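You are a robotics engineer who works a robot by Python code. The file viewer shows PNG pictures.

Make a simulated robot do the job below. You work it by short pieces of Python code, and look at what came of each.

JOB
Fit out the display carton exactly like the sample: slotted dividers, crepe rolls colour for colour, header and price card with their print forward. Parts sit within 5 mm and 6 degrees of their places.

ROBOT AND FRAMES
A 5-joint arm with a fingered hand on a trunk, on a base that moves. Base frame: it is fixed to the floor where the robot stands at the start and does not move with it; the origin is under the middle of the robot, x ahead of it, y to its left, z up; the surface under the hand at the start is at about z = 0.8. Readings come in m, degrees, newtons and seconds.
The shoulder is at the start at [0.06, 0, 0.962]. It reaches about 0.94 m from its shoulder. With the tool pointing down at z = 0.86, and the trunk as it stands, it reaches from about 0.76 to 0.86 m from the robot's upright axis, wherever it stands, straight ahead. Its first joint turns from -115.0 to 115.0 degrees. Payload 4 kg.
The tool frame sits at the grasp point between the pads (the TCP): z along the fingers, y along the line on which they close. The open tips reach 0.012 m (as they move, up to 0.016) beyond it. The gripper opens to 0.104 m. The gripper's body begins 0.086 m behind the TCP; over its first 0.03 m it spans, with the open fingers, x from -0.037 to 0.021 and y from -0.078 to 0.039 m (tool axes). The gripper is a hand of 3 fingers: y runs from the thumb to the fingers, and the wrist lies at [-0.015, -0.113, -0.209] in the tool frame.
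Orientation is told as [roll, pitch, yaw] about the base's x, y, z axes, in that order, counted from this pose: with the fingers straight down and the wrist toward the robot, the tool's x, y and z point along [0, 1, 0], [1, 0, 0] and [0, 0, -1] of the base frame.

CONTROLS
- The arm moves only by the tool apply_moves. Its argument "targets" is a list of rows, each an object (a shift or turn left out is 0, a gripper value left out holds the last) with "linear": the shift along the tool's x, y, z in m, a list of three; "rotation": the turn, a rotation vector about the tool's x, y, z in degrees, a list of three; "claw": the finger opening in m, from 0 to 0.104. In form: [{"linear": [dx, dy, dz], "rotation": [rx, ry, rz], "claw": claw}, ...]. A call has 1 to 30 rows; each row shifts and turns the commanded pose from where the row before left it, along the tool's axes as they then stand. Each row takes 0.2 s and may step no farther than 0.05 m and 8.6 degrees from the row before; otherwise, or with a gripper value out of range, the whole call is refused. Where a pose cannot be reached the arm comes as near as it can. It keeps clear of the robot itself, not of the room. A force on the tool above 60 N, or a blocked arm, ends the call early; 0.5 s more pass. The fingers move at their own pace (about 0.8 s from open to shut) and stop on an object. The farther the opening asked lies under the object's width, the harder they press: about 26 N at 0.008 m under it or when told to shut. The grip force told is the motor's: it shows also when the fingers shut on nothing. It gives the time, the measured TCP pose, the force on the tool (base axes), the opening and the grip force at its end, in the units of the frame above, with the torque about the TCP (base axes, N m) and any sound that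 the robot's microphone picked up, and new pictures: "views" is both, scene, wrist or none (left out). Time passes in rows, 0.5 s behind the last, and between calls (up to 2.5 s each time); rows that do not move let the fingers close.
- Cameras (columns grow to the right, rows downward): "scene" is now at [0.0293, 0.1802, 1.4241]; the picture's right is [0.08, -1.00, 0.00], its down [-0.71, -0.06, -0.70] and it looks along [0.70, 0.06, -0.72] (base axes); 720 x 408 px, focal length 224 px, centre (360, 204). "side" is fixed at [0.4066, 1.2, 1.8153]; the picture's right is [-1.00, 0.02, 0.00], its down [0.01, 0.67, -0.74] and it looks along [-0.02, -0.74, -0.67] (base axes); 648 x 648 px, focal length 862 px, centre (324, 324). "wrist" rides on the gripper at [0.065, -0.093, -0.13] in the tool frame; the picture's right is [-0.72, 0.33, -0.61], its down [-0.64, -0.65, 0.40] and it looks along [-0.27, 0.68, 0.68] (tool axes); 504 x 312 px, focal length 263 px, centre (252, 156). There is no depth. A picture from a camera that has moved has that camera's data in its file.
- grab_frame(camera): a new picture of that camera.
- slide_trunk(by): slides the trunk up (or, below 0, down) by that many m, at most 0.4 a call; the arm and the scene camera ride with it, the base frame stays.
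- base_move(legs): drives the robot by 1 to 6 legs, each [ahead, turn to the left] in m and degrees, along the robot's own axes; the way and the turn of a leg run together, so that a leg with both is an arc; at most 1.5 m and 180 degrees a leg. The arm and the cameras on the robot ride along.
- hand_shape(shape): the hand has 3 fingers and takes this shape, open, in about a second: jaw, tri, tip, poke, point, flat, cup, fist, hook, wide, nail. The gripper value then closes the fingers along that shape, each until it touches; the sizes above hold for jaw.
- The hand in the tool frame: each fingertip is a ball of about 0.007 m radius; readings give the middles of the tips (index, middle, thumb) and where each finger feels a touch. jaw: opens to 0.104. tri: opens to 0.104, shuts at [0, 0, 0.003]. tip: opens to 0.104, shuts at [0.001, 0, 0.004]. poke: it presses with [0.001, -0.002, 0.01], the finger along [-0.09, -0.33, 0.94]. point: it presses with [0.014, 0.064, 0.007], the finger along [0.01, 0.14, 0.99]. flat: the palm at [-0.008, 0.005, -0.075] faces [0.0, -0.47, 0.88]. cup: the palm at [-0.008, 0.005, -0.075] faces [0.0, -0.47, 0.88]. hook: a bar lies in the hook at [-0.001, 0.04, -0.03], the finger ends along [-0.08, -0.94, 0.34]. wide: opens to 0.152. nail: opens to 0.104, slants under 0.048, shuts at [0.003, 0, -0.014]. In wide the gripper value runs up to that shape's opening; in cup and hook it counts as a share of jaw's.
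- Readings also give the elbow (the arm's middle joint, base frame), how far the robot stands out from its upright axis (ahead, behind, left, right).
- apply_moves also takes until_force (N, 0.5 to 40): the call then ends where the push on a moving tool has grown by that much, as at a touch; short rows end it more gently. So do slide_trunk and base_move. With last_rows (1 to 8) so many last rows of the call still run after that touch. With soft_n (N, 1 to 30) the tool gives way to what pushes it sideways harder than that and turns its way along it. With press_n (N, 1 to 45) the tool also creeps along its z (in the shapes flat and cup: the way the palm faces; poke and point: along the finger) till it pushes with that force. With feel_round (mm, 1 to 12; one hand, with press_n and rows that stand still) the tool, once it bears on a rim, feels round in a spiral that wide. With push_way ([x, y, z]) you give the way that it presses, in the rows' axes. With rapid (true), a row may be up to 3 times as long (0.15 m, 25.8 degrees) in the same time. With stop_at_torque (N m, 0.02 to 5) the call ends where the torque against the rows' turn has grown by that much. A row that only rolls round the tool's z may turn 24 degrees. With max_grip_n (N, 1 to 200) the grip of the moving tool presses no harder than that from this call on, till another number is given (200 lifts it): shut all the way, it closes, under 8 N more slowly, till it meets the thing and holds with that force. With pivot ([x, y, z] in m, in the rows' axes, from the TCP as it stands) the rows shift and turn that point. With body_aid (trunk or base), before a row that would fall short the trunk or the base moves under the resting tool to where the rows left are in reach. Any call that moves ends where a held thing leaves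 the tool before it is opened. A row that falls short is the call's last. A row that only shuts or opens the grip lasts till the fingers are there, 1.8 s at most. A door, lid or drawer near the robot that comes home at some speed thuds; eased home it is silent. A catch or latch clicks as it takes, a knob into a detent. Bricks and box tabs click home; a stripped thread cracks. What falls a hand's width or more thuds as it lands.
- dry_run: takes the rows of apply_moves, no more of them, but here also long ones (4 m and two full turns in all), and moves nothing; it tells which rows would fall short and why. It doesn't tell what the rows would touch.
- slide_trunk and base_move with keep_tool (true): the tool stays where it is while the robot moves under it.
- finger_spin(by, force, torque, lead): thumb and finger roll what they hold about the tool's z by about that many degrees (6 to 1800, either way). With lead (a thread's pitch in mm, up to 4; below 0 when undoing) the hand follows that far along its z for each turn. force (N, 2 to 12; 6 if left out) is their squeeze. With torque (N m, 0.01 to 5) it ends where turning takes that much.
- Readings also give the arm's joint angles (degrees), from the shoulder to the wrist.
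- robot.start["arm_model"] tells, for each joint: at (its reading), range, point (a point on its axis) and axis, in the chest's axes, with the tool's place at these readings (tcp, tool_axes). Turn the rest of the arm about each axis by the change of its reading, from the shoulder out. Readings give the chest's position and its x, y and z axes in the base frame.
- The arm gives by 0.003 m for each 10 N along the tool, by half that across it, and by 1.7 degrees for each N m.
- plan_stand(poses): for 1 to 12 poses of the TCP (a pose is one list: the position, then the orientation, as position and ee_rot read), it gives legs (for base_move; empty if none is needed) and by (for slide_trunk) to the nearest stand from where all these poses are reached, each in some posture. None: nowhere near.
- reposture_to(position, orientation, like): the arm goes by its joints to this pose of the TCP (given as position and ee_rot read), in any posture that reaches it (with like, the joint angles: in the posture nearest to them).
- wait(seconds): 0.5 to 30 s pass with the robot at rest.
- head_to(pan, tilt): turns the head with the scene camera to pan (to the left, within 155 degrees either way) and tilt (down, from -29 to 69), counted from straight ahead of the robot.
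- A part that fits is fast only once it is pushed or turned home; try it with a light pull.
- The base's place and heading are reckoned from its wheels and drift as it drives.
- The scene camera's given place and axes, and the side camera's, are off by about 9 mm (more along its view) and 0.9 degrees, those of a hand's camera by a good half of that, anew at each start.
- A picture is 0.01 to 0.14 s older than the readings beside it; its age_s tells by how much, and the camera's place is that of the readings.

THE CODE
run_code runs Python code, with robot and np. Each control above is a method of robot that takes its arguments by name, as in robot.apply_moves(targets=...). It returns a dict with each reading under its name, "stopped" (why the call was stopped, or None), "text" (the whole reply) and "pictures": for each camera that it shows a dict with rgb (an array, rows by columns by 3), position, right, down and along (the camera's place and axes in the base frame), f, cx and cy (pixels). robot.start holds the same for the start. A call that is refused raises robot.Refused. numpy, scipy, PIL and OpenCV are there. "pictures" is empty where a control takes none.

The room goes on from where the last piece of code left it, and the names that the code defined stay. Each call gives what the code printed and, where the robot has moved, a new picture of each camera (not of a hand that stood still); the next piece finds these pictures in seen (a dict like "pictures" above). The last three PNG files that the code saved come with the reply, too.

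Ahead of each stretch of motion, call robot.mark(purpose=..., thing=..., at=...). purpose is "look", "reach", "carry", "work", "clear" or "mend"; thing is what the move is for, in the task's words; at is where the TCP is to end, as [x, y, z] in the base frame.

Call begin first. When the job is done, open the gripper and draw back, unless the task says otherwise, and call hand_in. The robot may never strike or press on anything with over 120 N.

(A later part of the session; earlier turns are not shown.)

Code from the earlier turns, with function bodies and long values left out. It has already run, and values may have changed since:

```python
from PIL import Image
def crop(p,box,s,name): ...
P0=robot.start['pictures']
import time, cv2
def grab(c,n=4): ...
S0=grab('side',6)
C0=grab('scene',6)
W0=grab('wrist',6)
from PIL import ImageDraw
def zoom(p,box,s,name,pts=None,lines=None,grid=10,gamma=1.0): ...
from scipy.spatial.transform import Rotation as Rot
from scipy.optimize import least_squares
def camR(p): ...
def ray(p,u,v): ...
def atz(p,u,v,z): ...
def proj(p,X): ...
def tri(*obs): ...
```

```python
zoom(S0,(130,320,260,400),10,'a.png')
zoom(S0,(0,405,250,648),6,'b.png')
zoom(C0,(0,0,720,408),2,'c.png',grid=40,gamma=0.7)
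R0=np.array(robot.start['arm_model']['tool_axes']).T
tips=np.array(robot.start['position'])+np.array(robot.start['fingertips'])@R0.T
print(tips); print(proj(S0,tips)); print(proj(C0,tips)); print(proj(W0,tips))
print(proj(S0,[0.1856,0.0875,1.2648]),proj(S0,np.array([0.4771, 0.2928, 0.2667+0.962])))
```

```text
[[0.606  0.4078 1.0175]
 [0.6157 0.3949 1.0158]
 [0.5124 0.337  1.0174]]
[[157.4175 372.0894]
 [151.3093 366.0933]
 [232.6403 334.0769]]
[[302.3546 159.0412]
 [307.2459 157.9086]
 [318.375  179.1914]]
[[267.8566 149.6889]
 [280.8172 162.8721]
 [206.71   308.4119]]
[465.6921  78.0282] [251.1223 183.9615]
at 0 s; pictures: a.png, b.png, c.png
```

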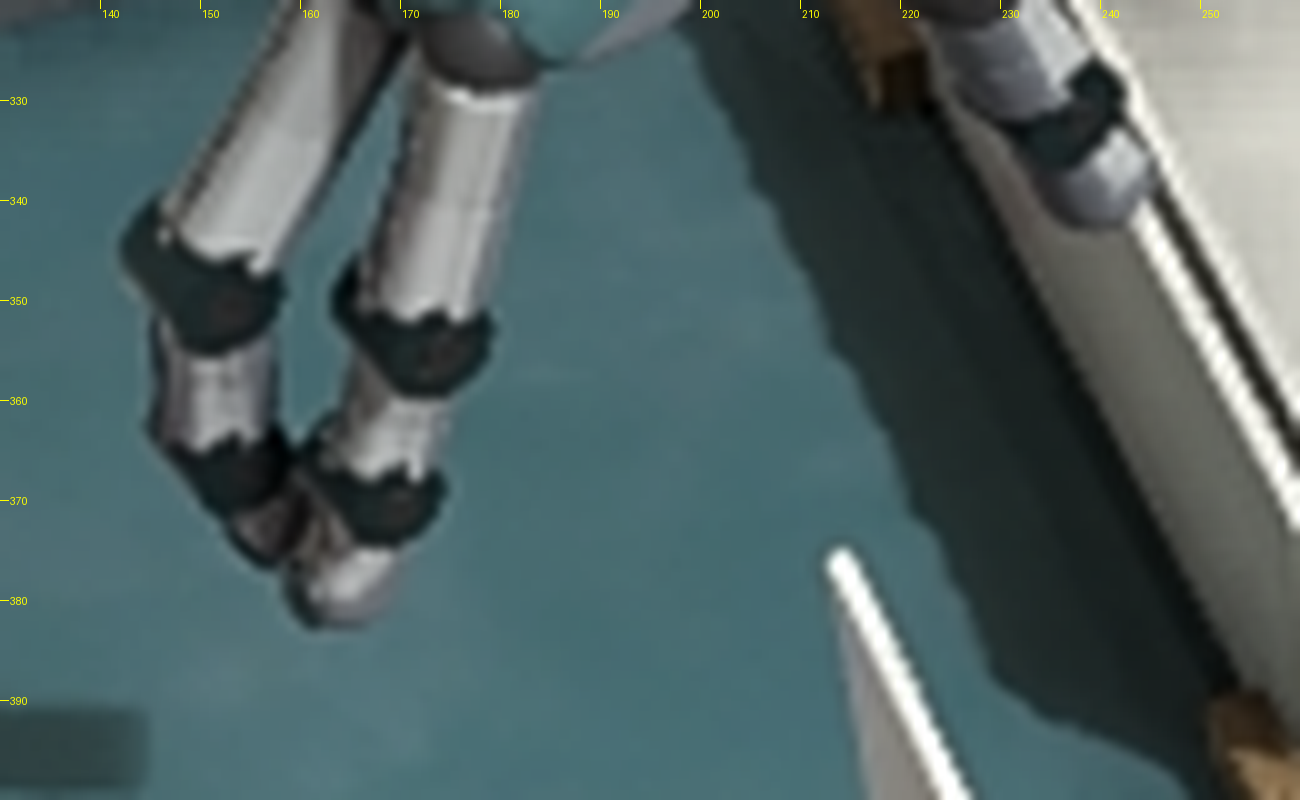

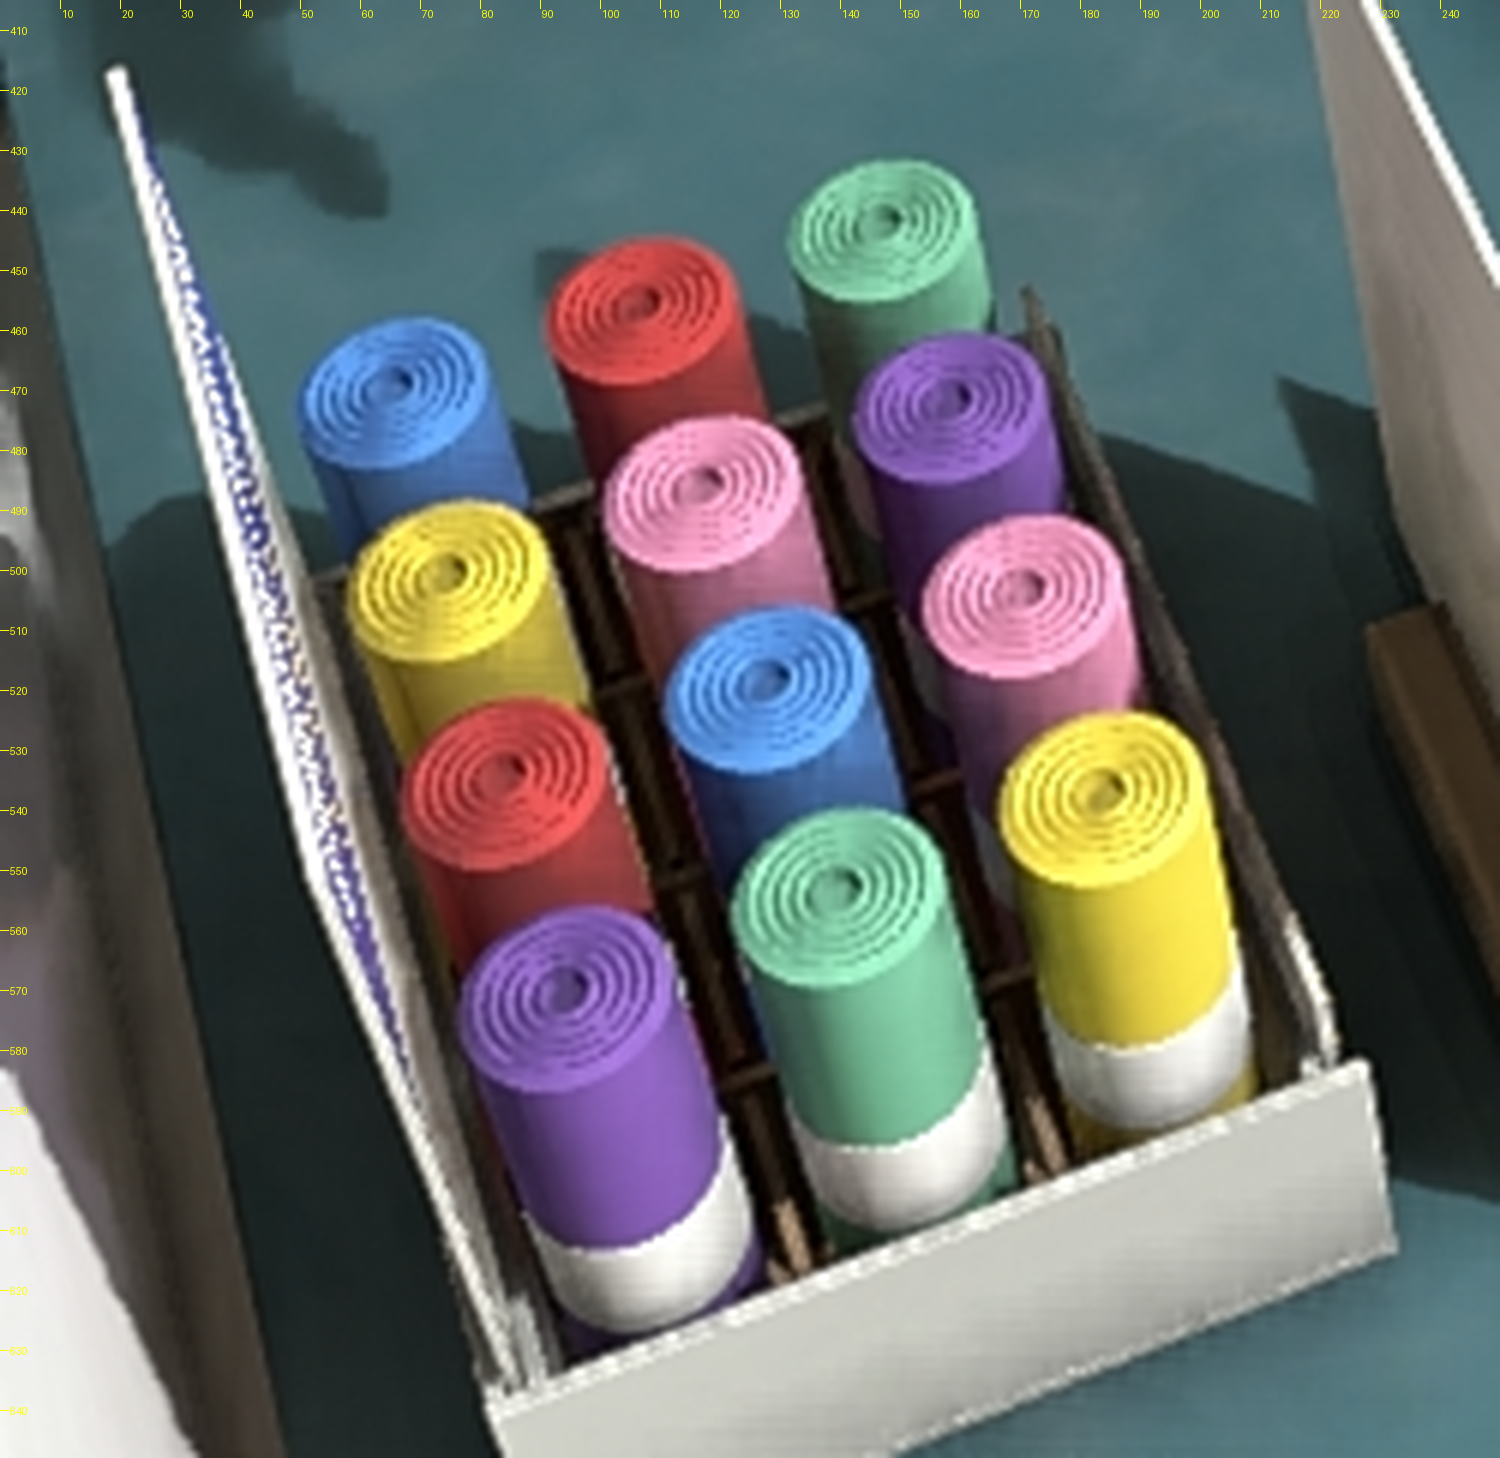

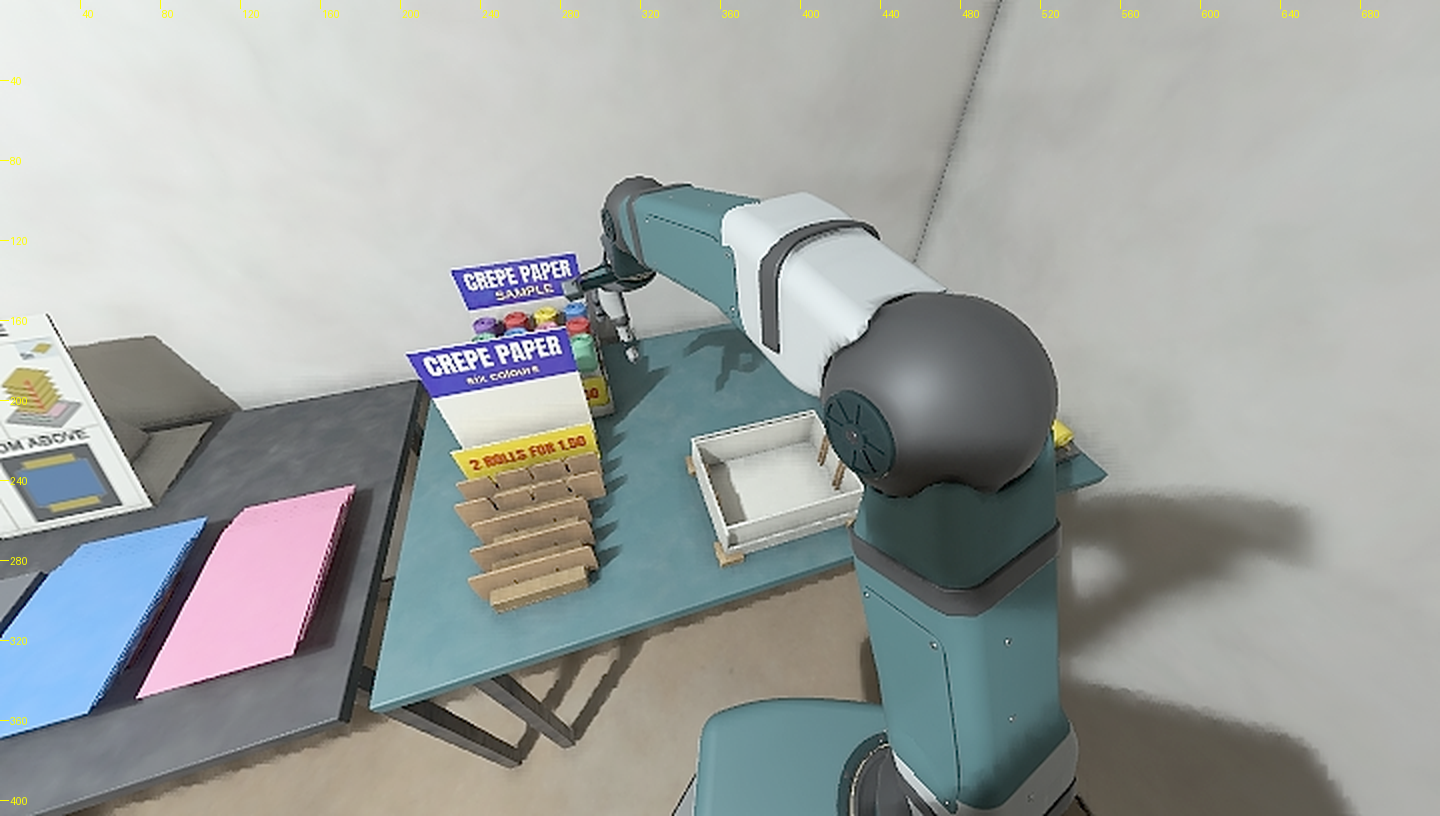

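```python
def Rz(d):
    c,s=np.cos(np.radians(d)),np.sin(np.radians(d)); return np.array([[c,-s,0],[s,c,0],[0,0,1.]])
class Fit:
    def __init__(s): s.v={}; s.pr={}; s.res=[]
    def add(s,n,val,sig=None):
        s.v[n]=np.atleast_1d(np.array(val,float)); 
        if sig is not None: s.pr[n]=(s.v[n].copy(),np.ones(len(s.v[n]))*sig)
    def unpack(s,x):
        o={};i=0
        for n,v in s.v.items(): o[n]=x[i:i+len(v)] if len(v)>1 else x[i]; i+=len(v)
        return o
    def f(s,x):
        p=s.unpack(x); r=[np.atleast_1d(g(p)).ravel() for n,g in s.res]
        r+=[(np.atleast_1d(p[n])-m)/sg for n,(m,sg) in s.pr.items()]
        return np.concatenate(r)
    def solve(s,loss='soft_l1',show=True,thr=2.5):
        x=np.concatenate(list(s.v.values())); o=least_squares(s.f,x,loss=loss,x_scale='jac',f_scale=1.5,max_nfev=60)
        p=s.unpack(o.x); C=np.linalg.pinv(o.jac.T@o.jac); sd=s.unpack(np.sqrt(np.diag(C)))
        for n in s.v: s.v[n]=np.atleast_1d(p[n]).copy()
        s.p=p; s.sd=sd
        if show:
            for n in p: print(n,np.round(p[n],4),'+-',np.round(sd[n],4))
            print('rms',np.sqrt(np.mean(o.fun**2)))
            for n,g in s.res:
                r=np.atleast_1d(g(p))
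                if np.abs(r).max()>thr: print('  big',n,np.round(r,1))
        return p
def corr(pic,c):
    # camera-frame correction: c[:3] shift (m), c[3:] rotation (deg)
    R=camR(pic); R2=R@Rot.from_rotvec(np.radians(c[3:6])).as_matrix(); q=dict(pic)
    q['position']=np.array(pic['position'])+R@c[:3]; q['right'],q['down'],q['along']=R2.T; return q
F=Fit()
F.add('side',np.zeros(6),np.array([.006,.006,.009,.6,.6,.6])); F.add('scene',np.zeros(6),np.array([.006,.006,.009,.6,.6,.6])); F.add('wrist',np.zeros(6),np.array([.003,.003,.005,.35,.35,.35]))
F.add('z0',.8,.02); F.add('cart',[.44,.135,22.5]); F.add('cd',[.178,.205,.07],.02)
F.add('rack',[.36,.45,22.5]); F.add('rp',.04,.02); F.add('rv',np.zeros(7),.005); F.add('ru',np.zeros(7),.001)
F.add('Ls',.15,.02);F.add('Ll',.2,.02);F.add('Lp',.2,.02);F.add('Lh',.2,.02);F.add('hd',.06,.02);F.add('hp',.08,.03);F.add('hh',.25,.05);F.add('zb',.003,.003)
F.add('samp',[.62,.57,22.5]); F.add('pitch',.05,.01); F.add('hr',.14,.03)
def fr(c,q,z0): return np.array([c[0],c[1],z0])+Rz(c[2])@np.array(q)
def cartc(su,sv,top): return lambda p: fr(p['cart'],[su*p['cd'][0]/2,sv*p['cd'][1]/2,p['cd'][2]*top],p['z0'])
def plate(i,sv,top):
    L=['Ls']*3+['Ll']*2+['Lp','Lh']; H=['hd']*5+['hp','hh']
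    return lambda p: fr(p['rack'],[(i-3)*p['rp']+p['ru'][i],p['rv'][i]+sv*p[L[i]]/2,p['zb']+top*p[H[i]]],p['z0'])
def sroll(i,j): return lambda p: fr(p['samp'],[(i-1)*p['pitch'],(1.5-j)*p['pitch'],p['hr']],p['z0'])
pics={'side':S0,'scene':C0,'wrist':W0}
def ob(cam,X,uv,org=(0,0),s=1,sig=.5,name=''):
    uv=np.array(uv)/s+org; F.res.append((cam+name+str(uv.round()),lambda p:(proj(corr(pics[cam],p[cam]),X(p) if callable(X) else X)-uv)/sig))
for X,uv in [(cartc(1,1,1),(421,853)),(cartc(-1,1,1),(1161,632)),(cartc(-1,-1,1),(793,103))]: ob('side',X,uv,(200,250),7)
for X,uv in [(cartc(1,1,1),(172,319)),(cartc(1,-1,1),(850,164)),(cartc(-1,1,1),(366,856)),(cartc(-1,-1,1),(1126,600))]: ob('scene',X,uv,(330,190),11)
sd_=[((1102,94),(1402,555),(1387,712)),((953,146),(1245,612),(1232,773)),((801,200),(1083,677),(1072,837)),((603,175),(972,845),(963,993)),((446,228),(802,908),(796,1060)),((275,199),(623,905),(629,1135)),(None,(376,530),(457,1205))]
for i,t in enumerate(sd_):
    for (sv,top),uv in zip([(-1,1),(1,1),(1,0)],t):
        if uv: ob('side',plate(i,sv,top),uv,(210,410),6,name='pl%d'%i)
ob('side',plate(6,-1,1),(838,550),(130,320),10)
sc_=[((349,1166),(897,1015)),((358,1043),(882,900)),((364,925),(875,792)),((288,840),(938,680)),((296,738),(925,592)),((270,597),(905,462)),((68,150),(792,28))]
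for i,t in enumerate(sc_):
    for sv,uv in zip([1,-1],t): ob('scene',plate(i,sv,1),uv,(195,160),9,name='pl%d'%i)
ob('scene',plate(3,-1,0),(972,785),(195,160),9); ob('scene',plate(0,-1,0),(938,1110),(195,160),9)
for X,uv in [(plate(6,-1,1),(621,286)),(plate(6,-1,0),(300,655)),(plate(5,-1,1),(233,668)),(plate(5,-1,0),(188,735)),(plate(4,-1,1),(59,810))]: ob('wrist',X,uv,(0,0),3,.8)
sr={(0,3):(882,229),(1,3):(640,310),(2,3):(393,392),(0,2):(951,407),(1,2):(702,492),(2,2):(448,580),(0,1):(1024,595),(1,1):(768,688),(2,1):(506,783),(0,0):(1103,798),(1,0):(838,897),(2,0):(567,998)}
for (i,j),uv in sr.items(): ob('side',sroll(i,j),uv,(0,405),6,.3,name='roll')
for (i,j),uv in {(0,3):(671,368),(1,3):(742,312),(2,3):(795,268),(1,2):(654,203),(2,2):(722,171),(1,1):(561,91),(2,1):(641,71)}.items(): ob('wrist',sroll(i,j),uv,(0,0),3,.7,name='roll')
for t,uv in zip(tips,[(340,572),(275,515),(1095,175)]): ob('side',t,uv,(130,320),10,.8,name='tip')
for t,uv in zip(tips,[(813,441),(860,488)]): ob('wrist',t,uv,(0,0),3,1.5,name='tip')
ob('scene',tips[2],(682,337),(180,110),5,.7,name='tip')
p=F.solve()
```

```text
side [ 0.0059 -0.0055  0.0039 -0.0759 -0.7291  0.7515] +- [0.0047 0.0032 0.0068 0.1535 0.2326 0.2243]
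scene [ 0.0007  0.0106  0.0041  0.8021  0.29   -0.0543] +- [0.0038 0.0055 0.0045 0.4293 0.305  0.2669]
wrist [-0.0065  0.0021  0.0061  0.3002  0.6936  0.5   ] +- [0.0011 0.0013 0.0016 0.2708 0.235  0.2548]
z0 0.8041 +- 0.0035
cart [ 0.4536  0.1261 22.0562] +- [0.0017 0.0024 0.3912]
cd [0.1781 0.2137 0.0662] +- [0.0018 0.0021 0.0033]
rack [ 0.3831  0.4843 22.3851] +- [0.0017 0.0023 0.3085]
rp 0.0402 +- 0.0004
rv [ 0.0005  0.0003  0.0004  0.0003 -0.0004 -0.0002 -0.0009] +- [0.002  0.002  0.002  0.0019 0.0019 0.0019 0.002 ]
ru [ 0.0006 -0.     -0.     -0.0004 -0.0007 -0.0007  0.0019] +- [0.0008 0.0007 0.0006 0.0006 0.0006 0.0008 0.0011]
Ls 0.1482 +- 0.0011
Ll 0.2018 +- 0.0014
Lp 0.2041 +- 0.0015
Lh 0.205 +- 0.0016
hd 0.06 +- 0.0008
hp 0.0883 +- 0.0012
hh 0.2405 +- 0.0018
zb 0.0031 +- 0.0029
samp [ 0.6484  0.5581 23.0143] +- [0.0012 0.0013 0.2962]
pitch 0.0529 +- 0.0003
hr 0.1505 +- 0.0033
rms 0.8711545225884244
  big scene[432. 245.] [2.2 3.9]
  big sidepl6[286. 611.] [-3.8  1.2]
at 0 s; pictures: none, as the robot has not moved
```

```python
S0c=corr(S0,p['side']); C0c=corr(C0,p['scene']); P_init=dict(p)
TH=22.4; RT=Rz(TH)
toT=lambda X: np.asarray(X)@RT
toB=lambda X: np.asarray(X)@RT.T
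z0=p['z0']
print('carton',toT([*p['cart'][:2],0]),'rack',toT([*p['rack'][:2],0]),'sample',toT([*p['samp'][:2],0]))
for n,uv in dict(frontleft=(186,354),frontright=(552.5,240),darkFR=(175,354),backleft=(215,195),back=(366,163)).items(): print(n,toT(atz(C0c,*uv,z0)))
for n,uv in dict(leg1=(286,373),leg2=(259,383)).items(): print(n,toT(atz(C0c,*uv,0)))
print('side table corner',toT(atz(S0c,543,587,z0)),toT(atz(S0c,0,214,z0)))
print('chest',[atz(S0c,*uv,0.84) for uv in [(480,345),(632,345),(456,245)]],[atz(C0c,*uv,0.84) for uv in [(352,358),(400,350),(348,400)]])
print('base',[atz(S0c,*uv,0.3) for uv in [(440,415),(622,490),(600,570),(540,605)]])
# tray: top silhouettes of rolls; end centres
for n,(a,b) in dict(pinkFar=((335,872),(815,745)),redFar=((135,335),(572,240)),yelNear=((690,212),(1110,115))).items():
    for z in (z0+.04,z0+.05):
        A=toT(atz(S0c,a[0]/6+50,a[1]/6+155,z));B=toT(atz(S0c,b[0]/6+50,b[1]/6+155,z));print(n,A,B,np.linalg.norm(A-B))
print('tray corner',toT(atz(S0c,315/6+50,1048/6+155,z0)),toT(atz(S0c,310/6+50,1012/6+155,z0+.012)))
AM=robot.start['arm_model']; JI=[0,1,3,5,6]
Rref=np.array([[0,1,0],[1,0,0],[0,0,-1.]]).T
def eul2R(e): return Rot.from_euler('xyz',e,degrees=True).as_matrix()@Rref
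def R2eul(R): return Rot.from_matrix(R@Rref.T).as_euler('xyz',degrees=True)
def fk(q5):
    R=np.eye(3);t=np.zeros(3);pts=[]
    for k,j in enumerate(JI):
        a=np.array(AM['axis'][j]);a/=np.linalg.norm(a);c=np.array(AM['point'][j]);pts.append(R@c+t)
        Q=Rot.from_rotvec(a*np.radians(q5[k]-AM['at'][j])).as_matrix()
        t=R@(c-Q@c)+t;R=R@Q
    return R@np.array(AM['tcp'])+t,R@R0,pts
print(fk([0,0,0,0,0]))
print(R0.T@np.array(AM['axis'][6]),R0.T@(np.array(AM['point'][5])-AM['tcp']))
```

```text
carton [ 0.4675 -0.0562  0.    ] rack [0.5387 0.3018 0.    ] sample [0.8122 0.2689 0.    ]
frontleft [0.3287 0.4965 0.8041]
frontright [ 0.3137 -0.5932  0.8041]
darkFR [0.3365 0.5205 0.8041]
backleft [0.8954 0.5004 0.8041]
back [ 0.9218 -0.1465  0.8041]
leg1 [0.3945 0.4462 0.    ]
leg2 [0.3949 0.5767 0.    ]
side table corner [0.3405 0.5076 0.8041] [ 0.8667 -0.6667  0.8041]
chest [array([0.142 , 0.1792, 0.84  ]), array([-0.104,  0.189,  0.84 ]), array([ 0.1448, -0.0916,  0.84  ])] [array([0.13  , 0.2019, 0.84  ]), array([0.1527, 0.0984, 0.84  ]), array([0.0617, 0.2027, 0.84  ])]
base [array([ 0.1287, -0.1495,  0.3   ]), array([-0.2343,  0.0784,  0.3   ]), array([-0.1377,  0.2694,  0.3   ]), array([-0.0039,  0.3411,  0.3   ])]
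pinkFar [ 0.7336 -0.2535  0.8441] [ 0.5894 -0.2508  0.8441] 0.1442667655684379
pinkFar [ 0.7346 -0.2411  0.8541] [ 0.5918 -0.2385  0.8541] 0.14278352052498205
redFar [ 0.7317 -0.5523  0.8441] [ 0.5856 -0.5454  0.8441] 0.14631287194052262
redFar [ 0.7327 -0.5369  0.8541] [ 0.5881 -0.53    0.8541] 0.14480859033245802
yelNear [ 0.5446 -0.5448  0.8441] [ 0.3951 -0.5413  0.8441] 0.14963663202759686
yelNear [ 0.5475 -0.5295  0.8541] [ 0.3995 -0.5259  0.8541] 0.14809817795676575
tray corner [ 0.7532 -0.2272  0.8041] [ 0.7519 -0.2292  0.8161]
(array([0.0954, 0.0148, 0.9294]), array([[ 0.0001, -0.7986,  0.6019],
       [ 1.    , -0.    , -0.0002],
       [ 0.0001,  0.6019,  0.7986]]), [array([ 0.06  , -0.0001, -0.0999]), array([ 0.06  , -0.0002,  0.0001]), array([ 0.0974, -0.0001,  0.3394]), array([ 0.06  , -0.0002,  0.6941]), array([ 0.0601, -0.0002,  0.7641])])
[-0.      0.6018  0.7986] [-0.015  -0.1134 -0.2092]
at 0 s; pictures: none, as the robot has not moved
```

```python
lib=r'''
import numpy as np
A_T=np.array([0,0.6018,0.7986]); W_T=np.array([-0.015,-0.1134,-0.2092]); a0=Rref@A_T
def Ry(d): return Rot.from_euler('y',d,degrees=True).as_matrix()
def Rx(d): return Rot.from_euler('x',d,degrees=True).as_matrix()
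def Rv(v): return Rot.from_rotvec(np.radians(v)).as_matrix()
def rv(R): return np.degrees(Rot.from_matrix(R).as_rotvec())
def wrap(a): return (a+180)%360-180
# world frame = bench frame (u depth, v left); D = odometry drift (du,dv,dtheta about the origin)
def o2w(X,D_=None):
    D_=D if D_ is None else D_
    return np.asarray(X)@(Rz(D_[2])@RT.T).T+np.array([D_[0],D_[1],0])
def o2wR(R,D_=None):
    D_=D if D_ is None else D_
    return Rz(D_[2])@RT.T@R
def w2o(X): return (np.asarray(X)-np.array([D[0],D[1],0]))@(Rz(D[2])@RT.T)
def w2oR(R): return (Rz(D[2])@RT.T).T@R
def st(r=None):
    r=r or last
    ca=np.array(r['chest axes']); cp=o2w(r['chest position']); g=np.degrees(np.arctan2(ca[0][1]-ca[1][0],ca[0][0]+ca[1][1]))-TH+D[2]
    S=cp+Rz(g)@[0.06,0,0]
    return dict(p=o2w(r['position']),R=o2wR(eul2R(r['ee_rot'])),S=S,g=g,c=cp)
def Rhpr(h,pi,ro): return Rz(h)@Ry(pi)@Rv(a0*ro)@Rref
def reachR(P,pi,ro,S):
    l=-(Rhpr(0,pi,ro)@W_T)[1]; d=np.asarray(P)[:2]-S[:2]
    return Rhpr(np.degrees(np.arctan2(d[1],d[0])-np.arcsin(l/np.linalg.norm(d))),pi,ro)
def hpr(P,R,S):
    W=P+R@W_T; h=np.degrees(np.arctan2(*(W-S)[1::-1])); M=Rz(-h)@R; a=M@A_T
    pi=np.degrees(np.arctan2(-a[2],a[0])-np.arctan2(-a0[2],a0[0])); ro=rv(Ry(-pi)@M@Rref.T)@a0
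    return h,pi,ro
def bestpr(P,Rd,S,w=(1,1,1),ax=None):
    # nearest reachable orientation; w weighs the errors about the columns of ax (world axes by default)
    ax=np.eye(3) if ax is None else ax
    _,pi,ro=hpr(np.asarray(P),Rd,S)
    e=lambda x: rv(reachR(P,x[0],x[1],S)@Rd.T)@ax
    o=least_squares(lambda x:e(x)*w,[pi,ro]); return o.x[0],o.x[1],e(o.x)
def joints(P,R,S,g):
    h,pi,ro=hpr(np.asarray(P),R,S); W=P+R@W_T-S; r=np.hypot(*W[:2]); d=np.hypot(r,W[2]); l1,l2=.3414,.3567
    if d>l1+l2: return np.array([wrap(g-h),np.nan,np.nan,np.nan,ro,d])
    al=np.degrees(np.arccos((l1*l1+d*d-l2*l2)/(2*l1*d))); be=180-np.degrees(np.arccos((l1*l1+l2*l2-d*d)/(2*l1*l2)))
    j2=90-np.degrees(np.arctan2(W[2],r))-al-6.29; j4=be+12.31
    return np.array([wrap(g-h),j2,j4,143+pi-j2-j4,ro,d])
def arc(c,g,L,t):
    k=np.sinc(np.radians(t)/2/np.pi); return c+Rz(g+t/2)@[L*k,0,0],g+t
def lineerr(P,R,S):
    W=P+R@W_T; a=R@A_T; n=np.array([-a[1],a[0]])/np.hypot(*a[:2]); return (S-W)[:2]@n
def smooth(wps,rad):
    # polyline in (u,v,z,pitch,roll,claw) with rounded corners
    wps=[np.array(w,float) for w in wps]; out=[wps[0]]
    for i in range(1,len(wps)-1):
        a,b,c=wps[i-1:i+2]; la=np.linalg.norm((b-a)[:3])+1e-9; lc=np.linalg.norm((c-b)[:3])+1e-9
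        r=rad[i-1] if np.ndim(rad) else rad
        s=b+(a-b)*min(.5,r/la); e=b+(c-b)*min(.5,r/lc)
        out+=list(np.linspace(out[-1],s,20)[1:])
        out+=[(1-t)**2*s+2*t*(1-t)*b+t*t*e for t in np.linspace(0,1,20)[1:]]
    out+=list(np.linspace(out[-1],wps[-1],30)[1:]); return np.array(out)
def plan(wps,step=.03,rstep=6.,rad=.03,claw0=None,ease=True,s=None):
    s=s or st(); h,pi,ro=hpr(s['p'],s['R'],s['S']); c0=CLAW if claw0 is None else claw0
    full=[list(s['p'])+[pi,ro,c0]]
    for w in wps:
        w=list(w); w+=full[-1][len(w):]; full.append([full[-1][k] if x is None else x for k,x in enumerate(w)])
    Q=smooth(full,rad); Rs=[reachR(q[:3],q[3],q[4],s['S']) for q in Q]
    ds=[max(np.linalg.norm(Q[i+1,:3]-Q[i,:3])/step,np.linalg.norm(rv(Rs[i].T@Rs[i+1]))/rstep)+1e-9 for i in range(len(Q)-1)]
    cs=np.r_[0,np.cumsum(ds)]; n=max(1,int(np.ceil(cs[-1])))
    wt=np.ones(n)
    if ease and n>=2: wt=np.r_[.5,np.ones(n-1),.4]
    ts=np.cumsum(wt)/wt.sum()*cs[-1]
    rows=[];P,R=s['p'],s['R'];poses=[]
    for t in ts:
        q=np.array([np.interp(t,cs,Q[:,k]) for k in range(6)]); R2=reachR(q[:3],q[3],q[4],s['S'])
        rows.append(dict(linear=[float(x) for x in R.T@(q[:3]-P)],rotation=[float(x) for x in rv(R.T@R2)],claw=float(round(q[5],4))))
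        P,R=q[:3],R2; poses.append((P,R))
    J=np.array([joints(P,R,s['S'],s['g']) for P,R in poses]); lo=np.array([-112,-18,2,-115,-172]);hi=np.array([112,155,147,115,172])
    if not np.all((J[:,:5]>lo)&(J[:,:5]<hi)): print('JOINT LIMIT',np.nanmin(J,0),np.nanmax(J,0),np.isnan(J).any()); plan.bad=True
    else: plan.bad=False
    plan.poses=poses; plan.J=J
    return rows
def rep(r,tag=''):
    global last
    last=r; s=st(r); LOG.append((tag,{k:v for k,v in r.items() if k!='pictures'},np.array(D)))
    print(tag,'t',r['t'],'p',s['p'],'hpr',np.round(hpr(s['p'],s['R'],s['S']),1),'F',np.round(o2wR(np.array(r['ft_force'])),1),'T',np.round(o2wR(np.array(r['torque'])),2),'w',r['grip_width'],'gf',r['grip_force'],'| stop:',r['stopped'])
    known=('t:','position','ee_rot','ft_force','torque','grip_width','grip_force','shape','fingertips','joint angles','elbow','trunk travel','robot x','stands out','chest','head pan')
    ex=[l for l in r['text'].split('\n') if l.strip() and not l.startswith(known)]
    if ex: print('   ',ex)
    return r
def run(rows,tag='',**kw):
    global CLAW
    for i in range(0,len(rows),30):
        r=rep(robot.apply_moves(targets=rows[i:i+30],**kw),tag)
        if r['stopped']: break
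    cl=[x['claw'] for x in rows if 'claw' in x]
    if cl: CLAW=cl[-1]
    return r
def go(wps,tag='',step=.03,rstep=6.,rad=.03,ease=True,**kw):
    rows=plan(wps,step,rstep,rad,ease=ease)
    if plan.bad: raise Exception('joint limit')
    return run(rows,tag,**kw)
def mark(purpose,thing,at): robot.mark(purpose=purpose,thing=thing,at=[float(x) for x in w2o(np.array(at[:3],float))])
'''
open('lib1.py','w').write(lib); exec(lib)
D=np.zeros(3); last=robot.start; CLAW=.104; LOG=[]
s=st(); print(s); print(hpr(s['p'],s['R'],s['S']),joints(s['p'],s['R'],s['S'],s['g']),lineerr(s['p'],s['R'],s['S']))
rows=plan([[.5,-.05,1.0,0,0,.03],[.46,-.1,.95,-10,40]])
print(robot.dry_run(targets=rows)['text'])
print(robot.plan_stand(poses=[list(w2o([.5387,.3018,.86]))+[0,0,22.4]]))
```

```text
{'p': array([0.6599, 0.1284, 1.0197]), 'R': array([[-0.2113,  0.9774, -0.0011],
       [ 0.9774,  0.2113,  0.0051],
       [ 0.0052,  0.    , -1.    ]]), 'S': array([ 0.0549, -0.0224,  0.962 ]), 'g': np.float64(-22.4), 'c': array([-0.0006,  0.0005,  0.962 ])}
(np.float64(12.589341129037443), np.float64(-0.001041901685178953), np.float64(0.4914664685023052)) [-34.9893  20.7309  81.2938  40.9742   0.4915   0.5754] 7.791812891577136e-05
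every row is in reach
fingertips at the last pose, as now bent (base frame): [[0.519, 0.066, 0.952], [0.514, 0.052, 0.943], [0.41, 0.109, 0.946]]
{'stopped': None, 'text': 'legs: [[0.0, -76.0], [-0.3092, 0.0], [0.0, 76.0]]\nby: 0.0', 'legs': [[0.0, -76.0], [-0.3092, 0.0], [0.0, 76.0]], 'by': 0.0, 'pictures': {}}
at 0 s; pictures: scene, wrist, side
```

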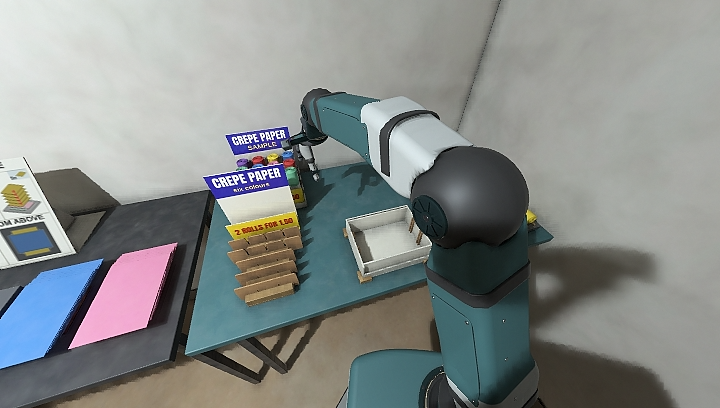

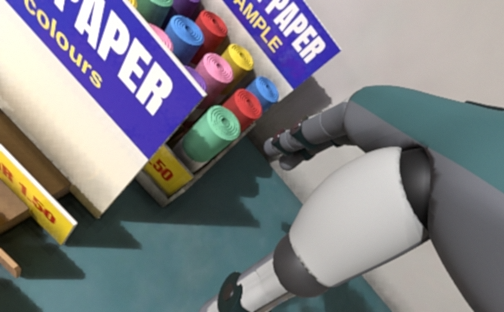

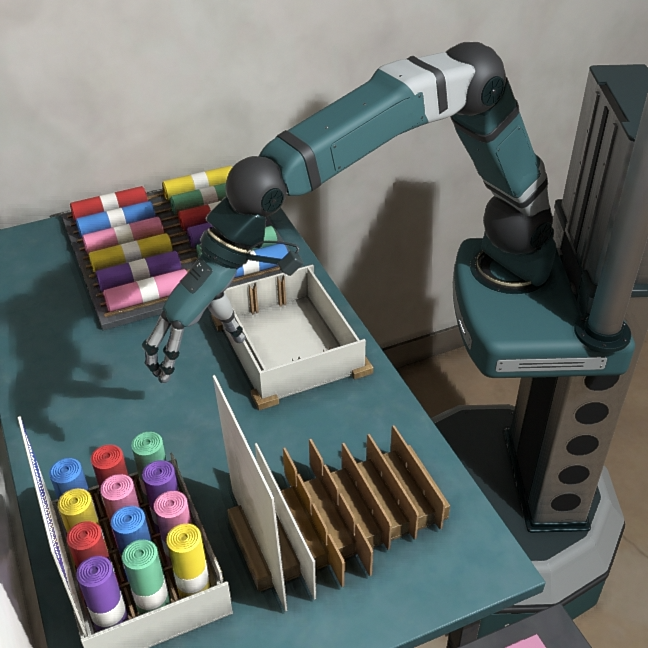

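```python
SH={}  # stored shots: name -> dict(pics, reading)
def shot(name,cams=('wrist','side'),n=3):
    d={c:grab(c,n) for c in cams}; r=robot.grab_frame(camera=cams[0]); d['r']={k:v for k,v in last.items() if k!='pictures'}; d['D']=np.array(D); SH[name]=d; return d
SH['0']=dict(wrist=W0,side=S0,scene=C0,r={k:v for k,v in robot.start.items() if k!='pictures'},D=np.zeros(3))
mark('reach','long slotted divider',[.5387,.3018,.86])
go([[.535,.075,.97,0,0,.02]],'back')
shot('1',('wrist','side','scene'))
rep(robot.base_move(legs=[[0,112.4]],keep_tool=True),'turn')
print(st(), last['joint angles'], last['stands out'], last['fingertips'])
print(robot.grab_frame(camera='wrist')['text'])
```

```text
back t 1.7 p [0.5354 0.0768 0.9694] hpr [10.  -0.1  0.1] F [ 0.5 -1.1 -0.1] T [-0.02 -0.02 -0.02] w 0.0212 gf 0.1 | stop: None
    ["joints allow a turn about the tool's z of: [0.0, 0.0]"]
turn t 4.2 p [0.5351 0.0784 0.9713] hpr [ 9.1 -0.  -0.6] F [-0.   0.2 -0.1] T [ 0.01  0.03 -0.01] w 0.0208 gf 0.0 | stop: None
    ['cut short: leg 1']
{'p': array([0.5351, 0.0784, 0.9713]), 'R': array([[-0.1668,  0.986 ,  0.0012],
       [ 0.986 ,  0.1668, -0.0069],
       [-0.007 , -0.    , -1.    ]]), 'S': array([ 0.0578, -0.0128,  0.962 ]), 'g': np.float64(-12.670162533045684), 'c': array([-0.0007,  0.0004,  0.962 ])} [-21.7, -0.2, 0.0, 116.2, 0.0, 27.0, -0.6] [0.564, 0.286, 0.326, 0.326] [[0.0056, 0.0179, 0.0047], [-0.0108, 0.0175, 0.0034], [0.0007, -0.018, 0.0033]]
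taken
at 4 s; pictures: scene, wrist, side
```

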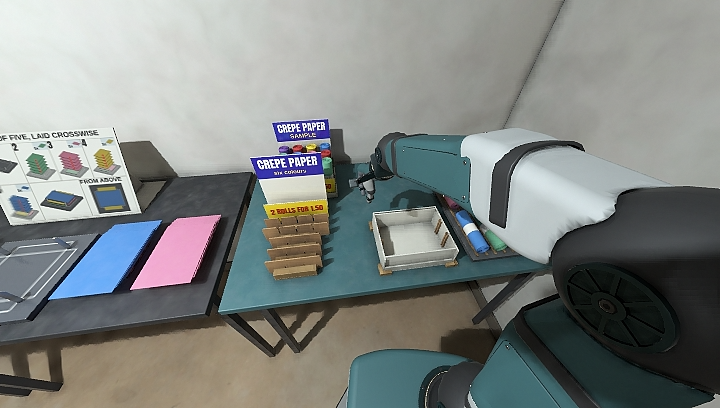

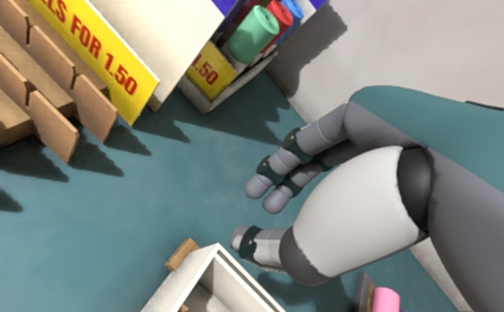

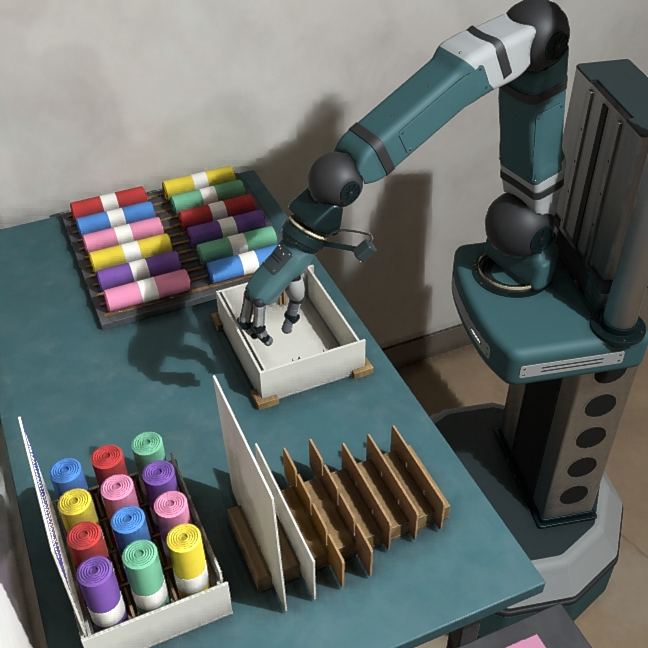

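```python
shot('2',('wrist','side','scene'))
s=st(); P=np.array([.52,.30,.965]); h=np.degrees(np.arctan2(*(P-s['S'])[1::-1]))
pi,ro,e=bestpr(P,Ry(37)@Rref,s['S']); print(pi,ro,e)
go([[*P,pi,ro,.02]],'over rack')
shot('3',('wrist','side'))
s=st(); t=90-s['g']; L=(.3018-.015)-.06-s['c'][1]; print(t,L)
rep(robot.base_move(legs=[[0,float(t)],[float(L),0]],keep_tool=True),'turn')
print(st(), last['joint angles'], last['stands out'], last['fingertips'])
```

```text
37.0000762237163 30.90249780424293 [0.0002 0.0001 0.    ]
over rack t 6.6 p [0.5202 0.2984 0.9657] hpr [30.7 36.8 30.9] F [0.3 0.4 0.6] T [ 0.02 -0.02 -0.03] w 0.0208 gf 0.1 | stop: None
    ["joints allow a turn about the tool's z of: [0.0, 0.0]"]
102.68145741609415 0.22634834152983235
turn t 26.1 p [0.5122 0.3064 0.9643] hpr [ 0.9 37.2 -0.6] F [-0.3  0.3 -0.1] T [ 0.02 -0.03  0.  ] w 0.0208 gf 0.0 | stop: None
{'p': array([0.5122, 0.3064, 0.9643]), 'R': array([[-0.0262,  0.7963, -0.6044],
       [ 0.9997,  0.0209, -0.0158],
       [ 0.    , -0.6046, -0.7965]]), 'S': array([-0.0098,  0.2832,  0.9623]), 'g': np.float64(91.9633393721389), 'c': array([-0.0077,  0.2233,  0.9623])} [91.0, 30.3, 0.0, 71.4, 0.0, 78.5, -0.5] [0.286, 0.286, 0.326, 0.609] [[0.0056, 0.0179, 0.0047], [-0.0108, 0.0175, 0.0034], [0.0007, -0.018, 0.0033]]
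at 26 s; pictures: scene, wrist, side
```

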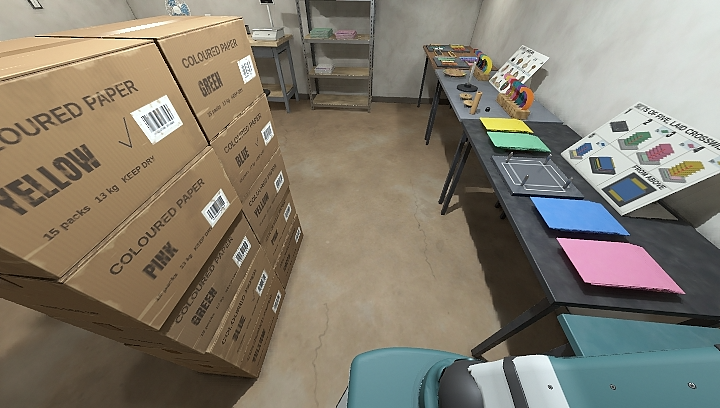

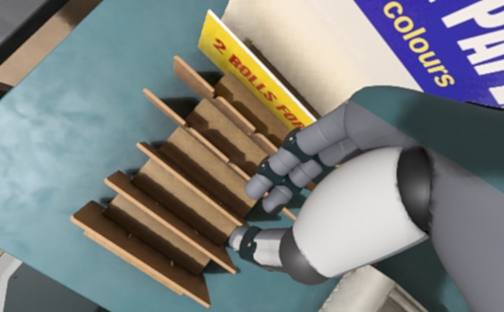

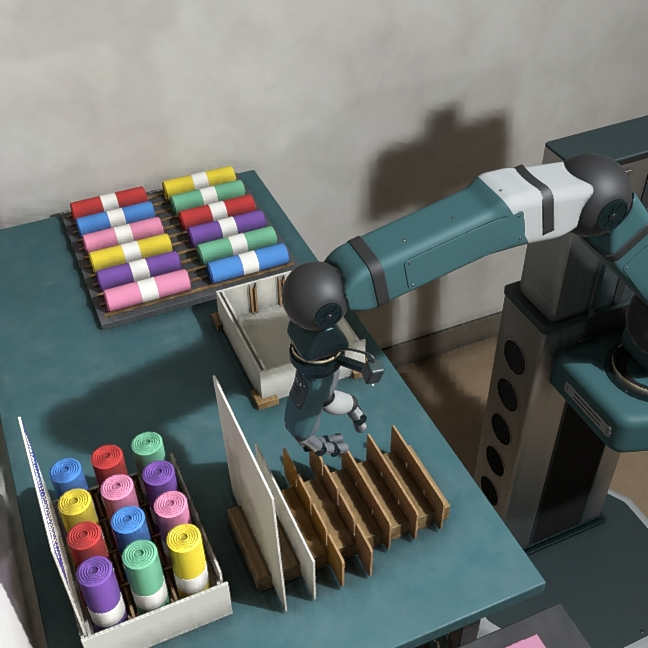

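```python
d=shot('4',('wrist','side','scene'))
sc=corr(d['scene'],P_init['scene'])
print('stack',[o2w(atz(sc,*uv,0)) for uv in [(258,378),(303,234),(200,372)]])
print('dark legs',[o2w(atz(sc,*uv,0)) for uv in [(474,353),(443,214)]])
zoom(d['wrist'],(60,0,340,312),5,'a.png')
zoom(SH['2']['wrist'],(0,0,320,312),4,'b.png')
zoom(SH['2']['side'],(210,200,400,410),6,'c.png')
for k in SH:
    w=SH[k]['wrist'];r=SH[k]['r'];R=eul2R(r['ee_rot']);print(k,R.T@(w['position']-r['position']),rv(R.T@camR(w)))
```

```text
stack [array([-0.7097,  0.3638,  0.    ]), array([-0.7463,  1.2666,  0.    ]), array([-1.0129,  0.3544,  0.    ])]
dark legs [array([0.395 , 0.5949, 0.    ]), array([0.3812, 1.6108, 0.    ])]
0 [ 0.0669 -0.091  -0.1293] [-38.7662  47.8268 134.3687]
1 [ 0.0647 -0.0937 -0.1288] [-38.7867  48.037  134.2582]
2 [ 0.0642 -0.0926 -0.128 ] [-38.8294  47.9144 134.521 ]
3 [ 0.065  -0.0935 -0.1269] [-39.0629  47.7381 134.1896]
4 [ 0.0666 -0.0931 -0.1291] [-38.9136  47.9461 134.4251]
at 26 s; pictures: a.png, b.png, c.png
```

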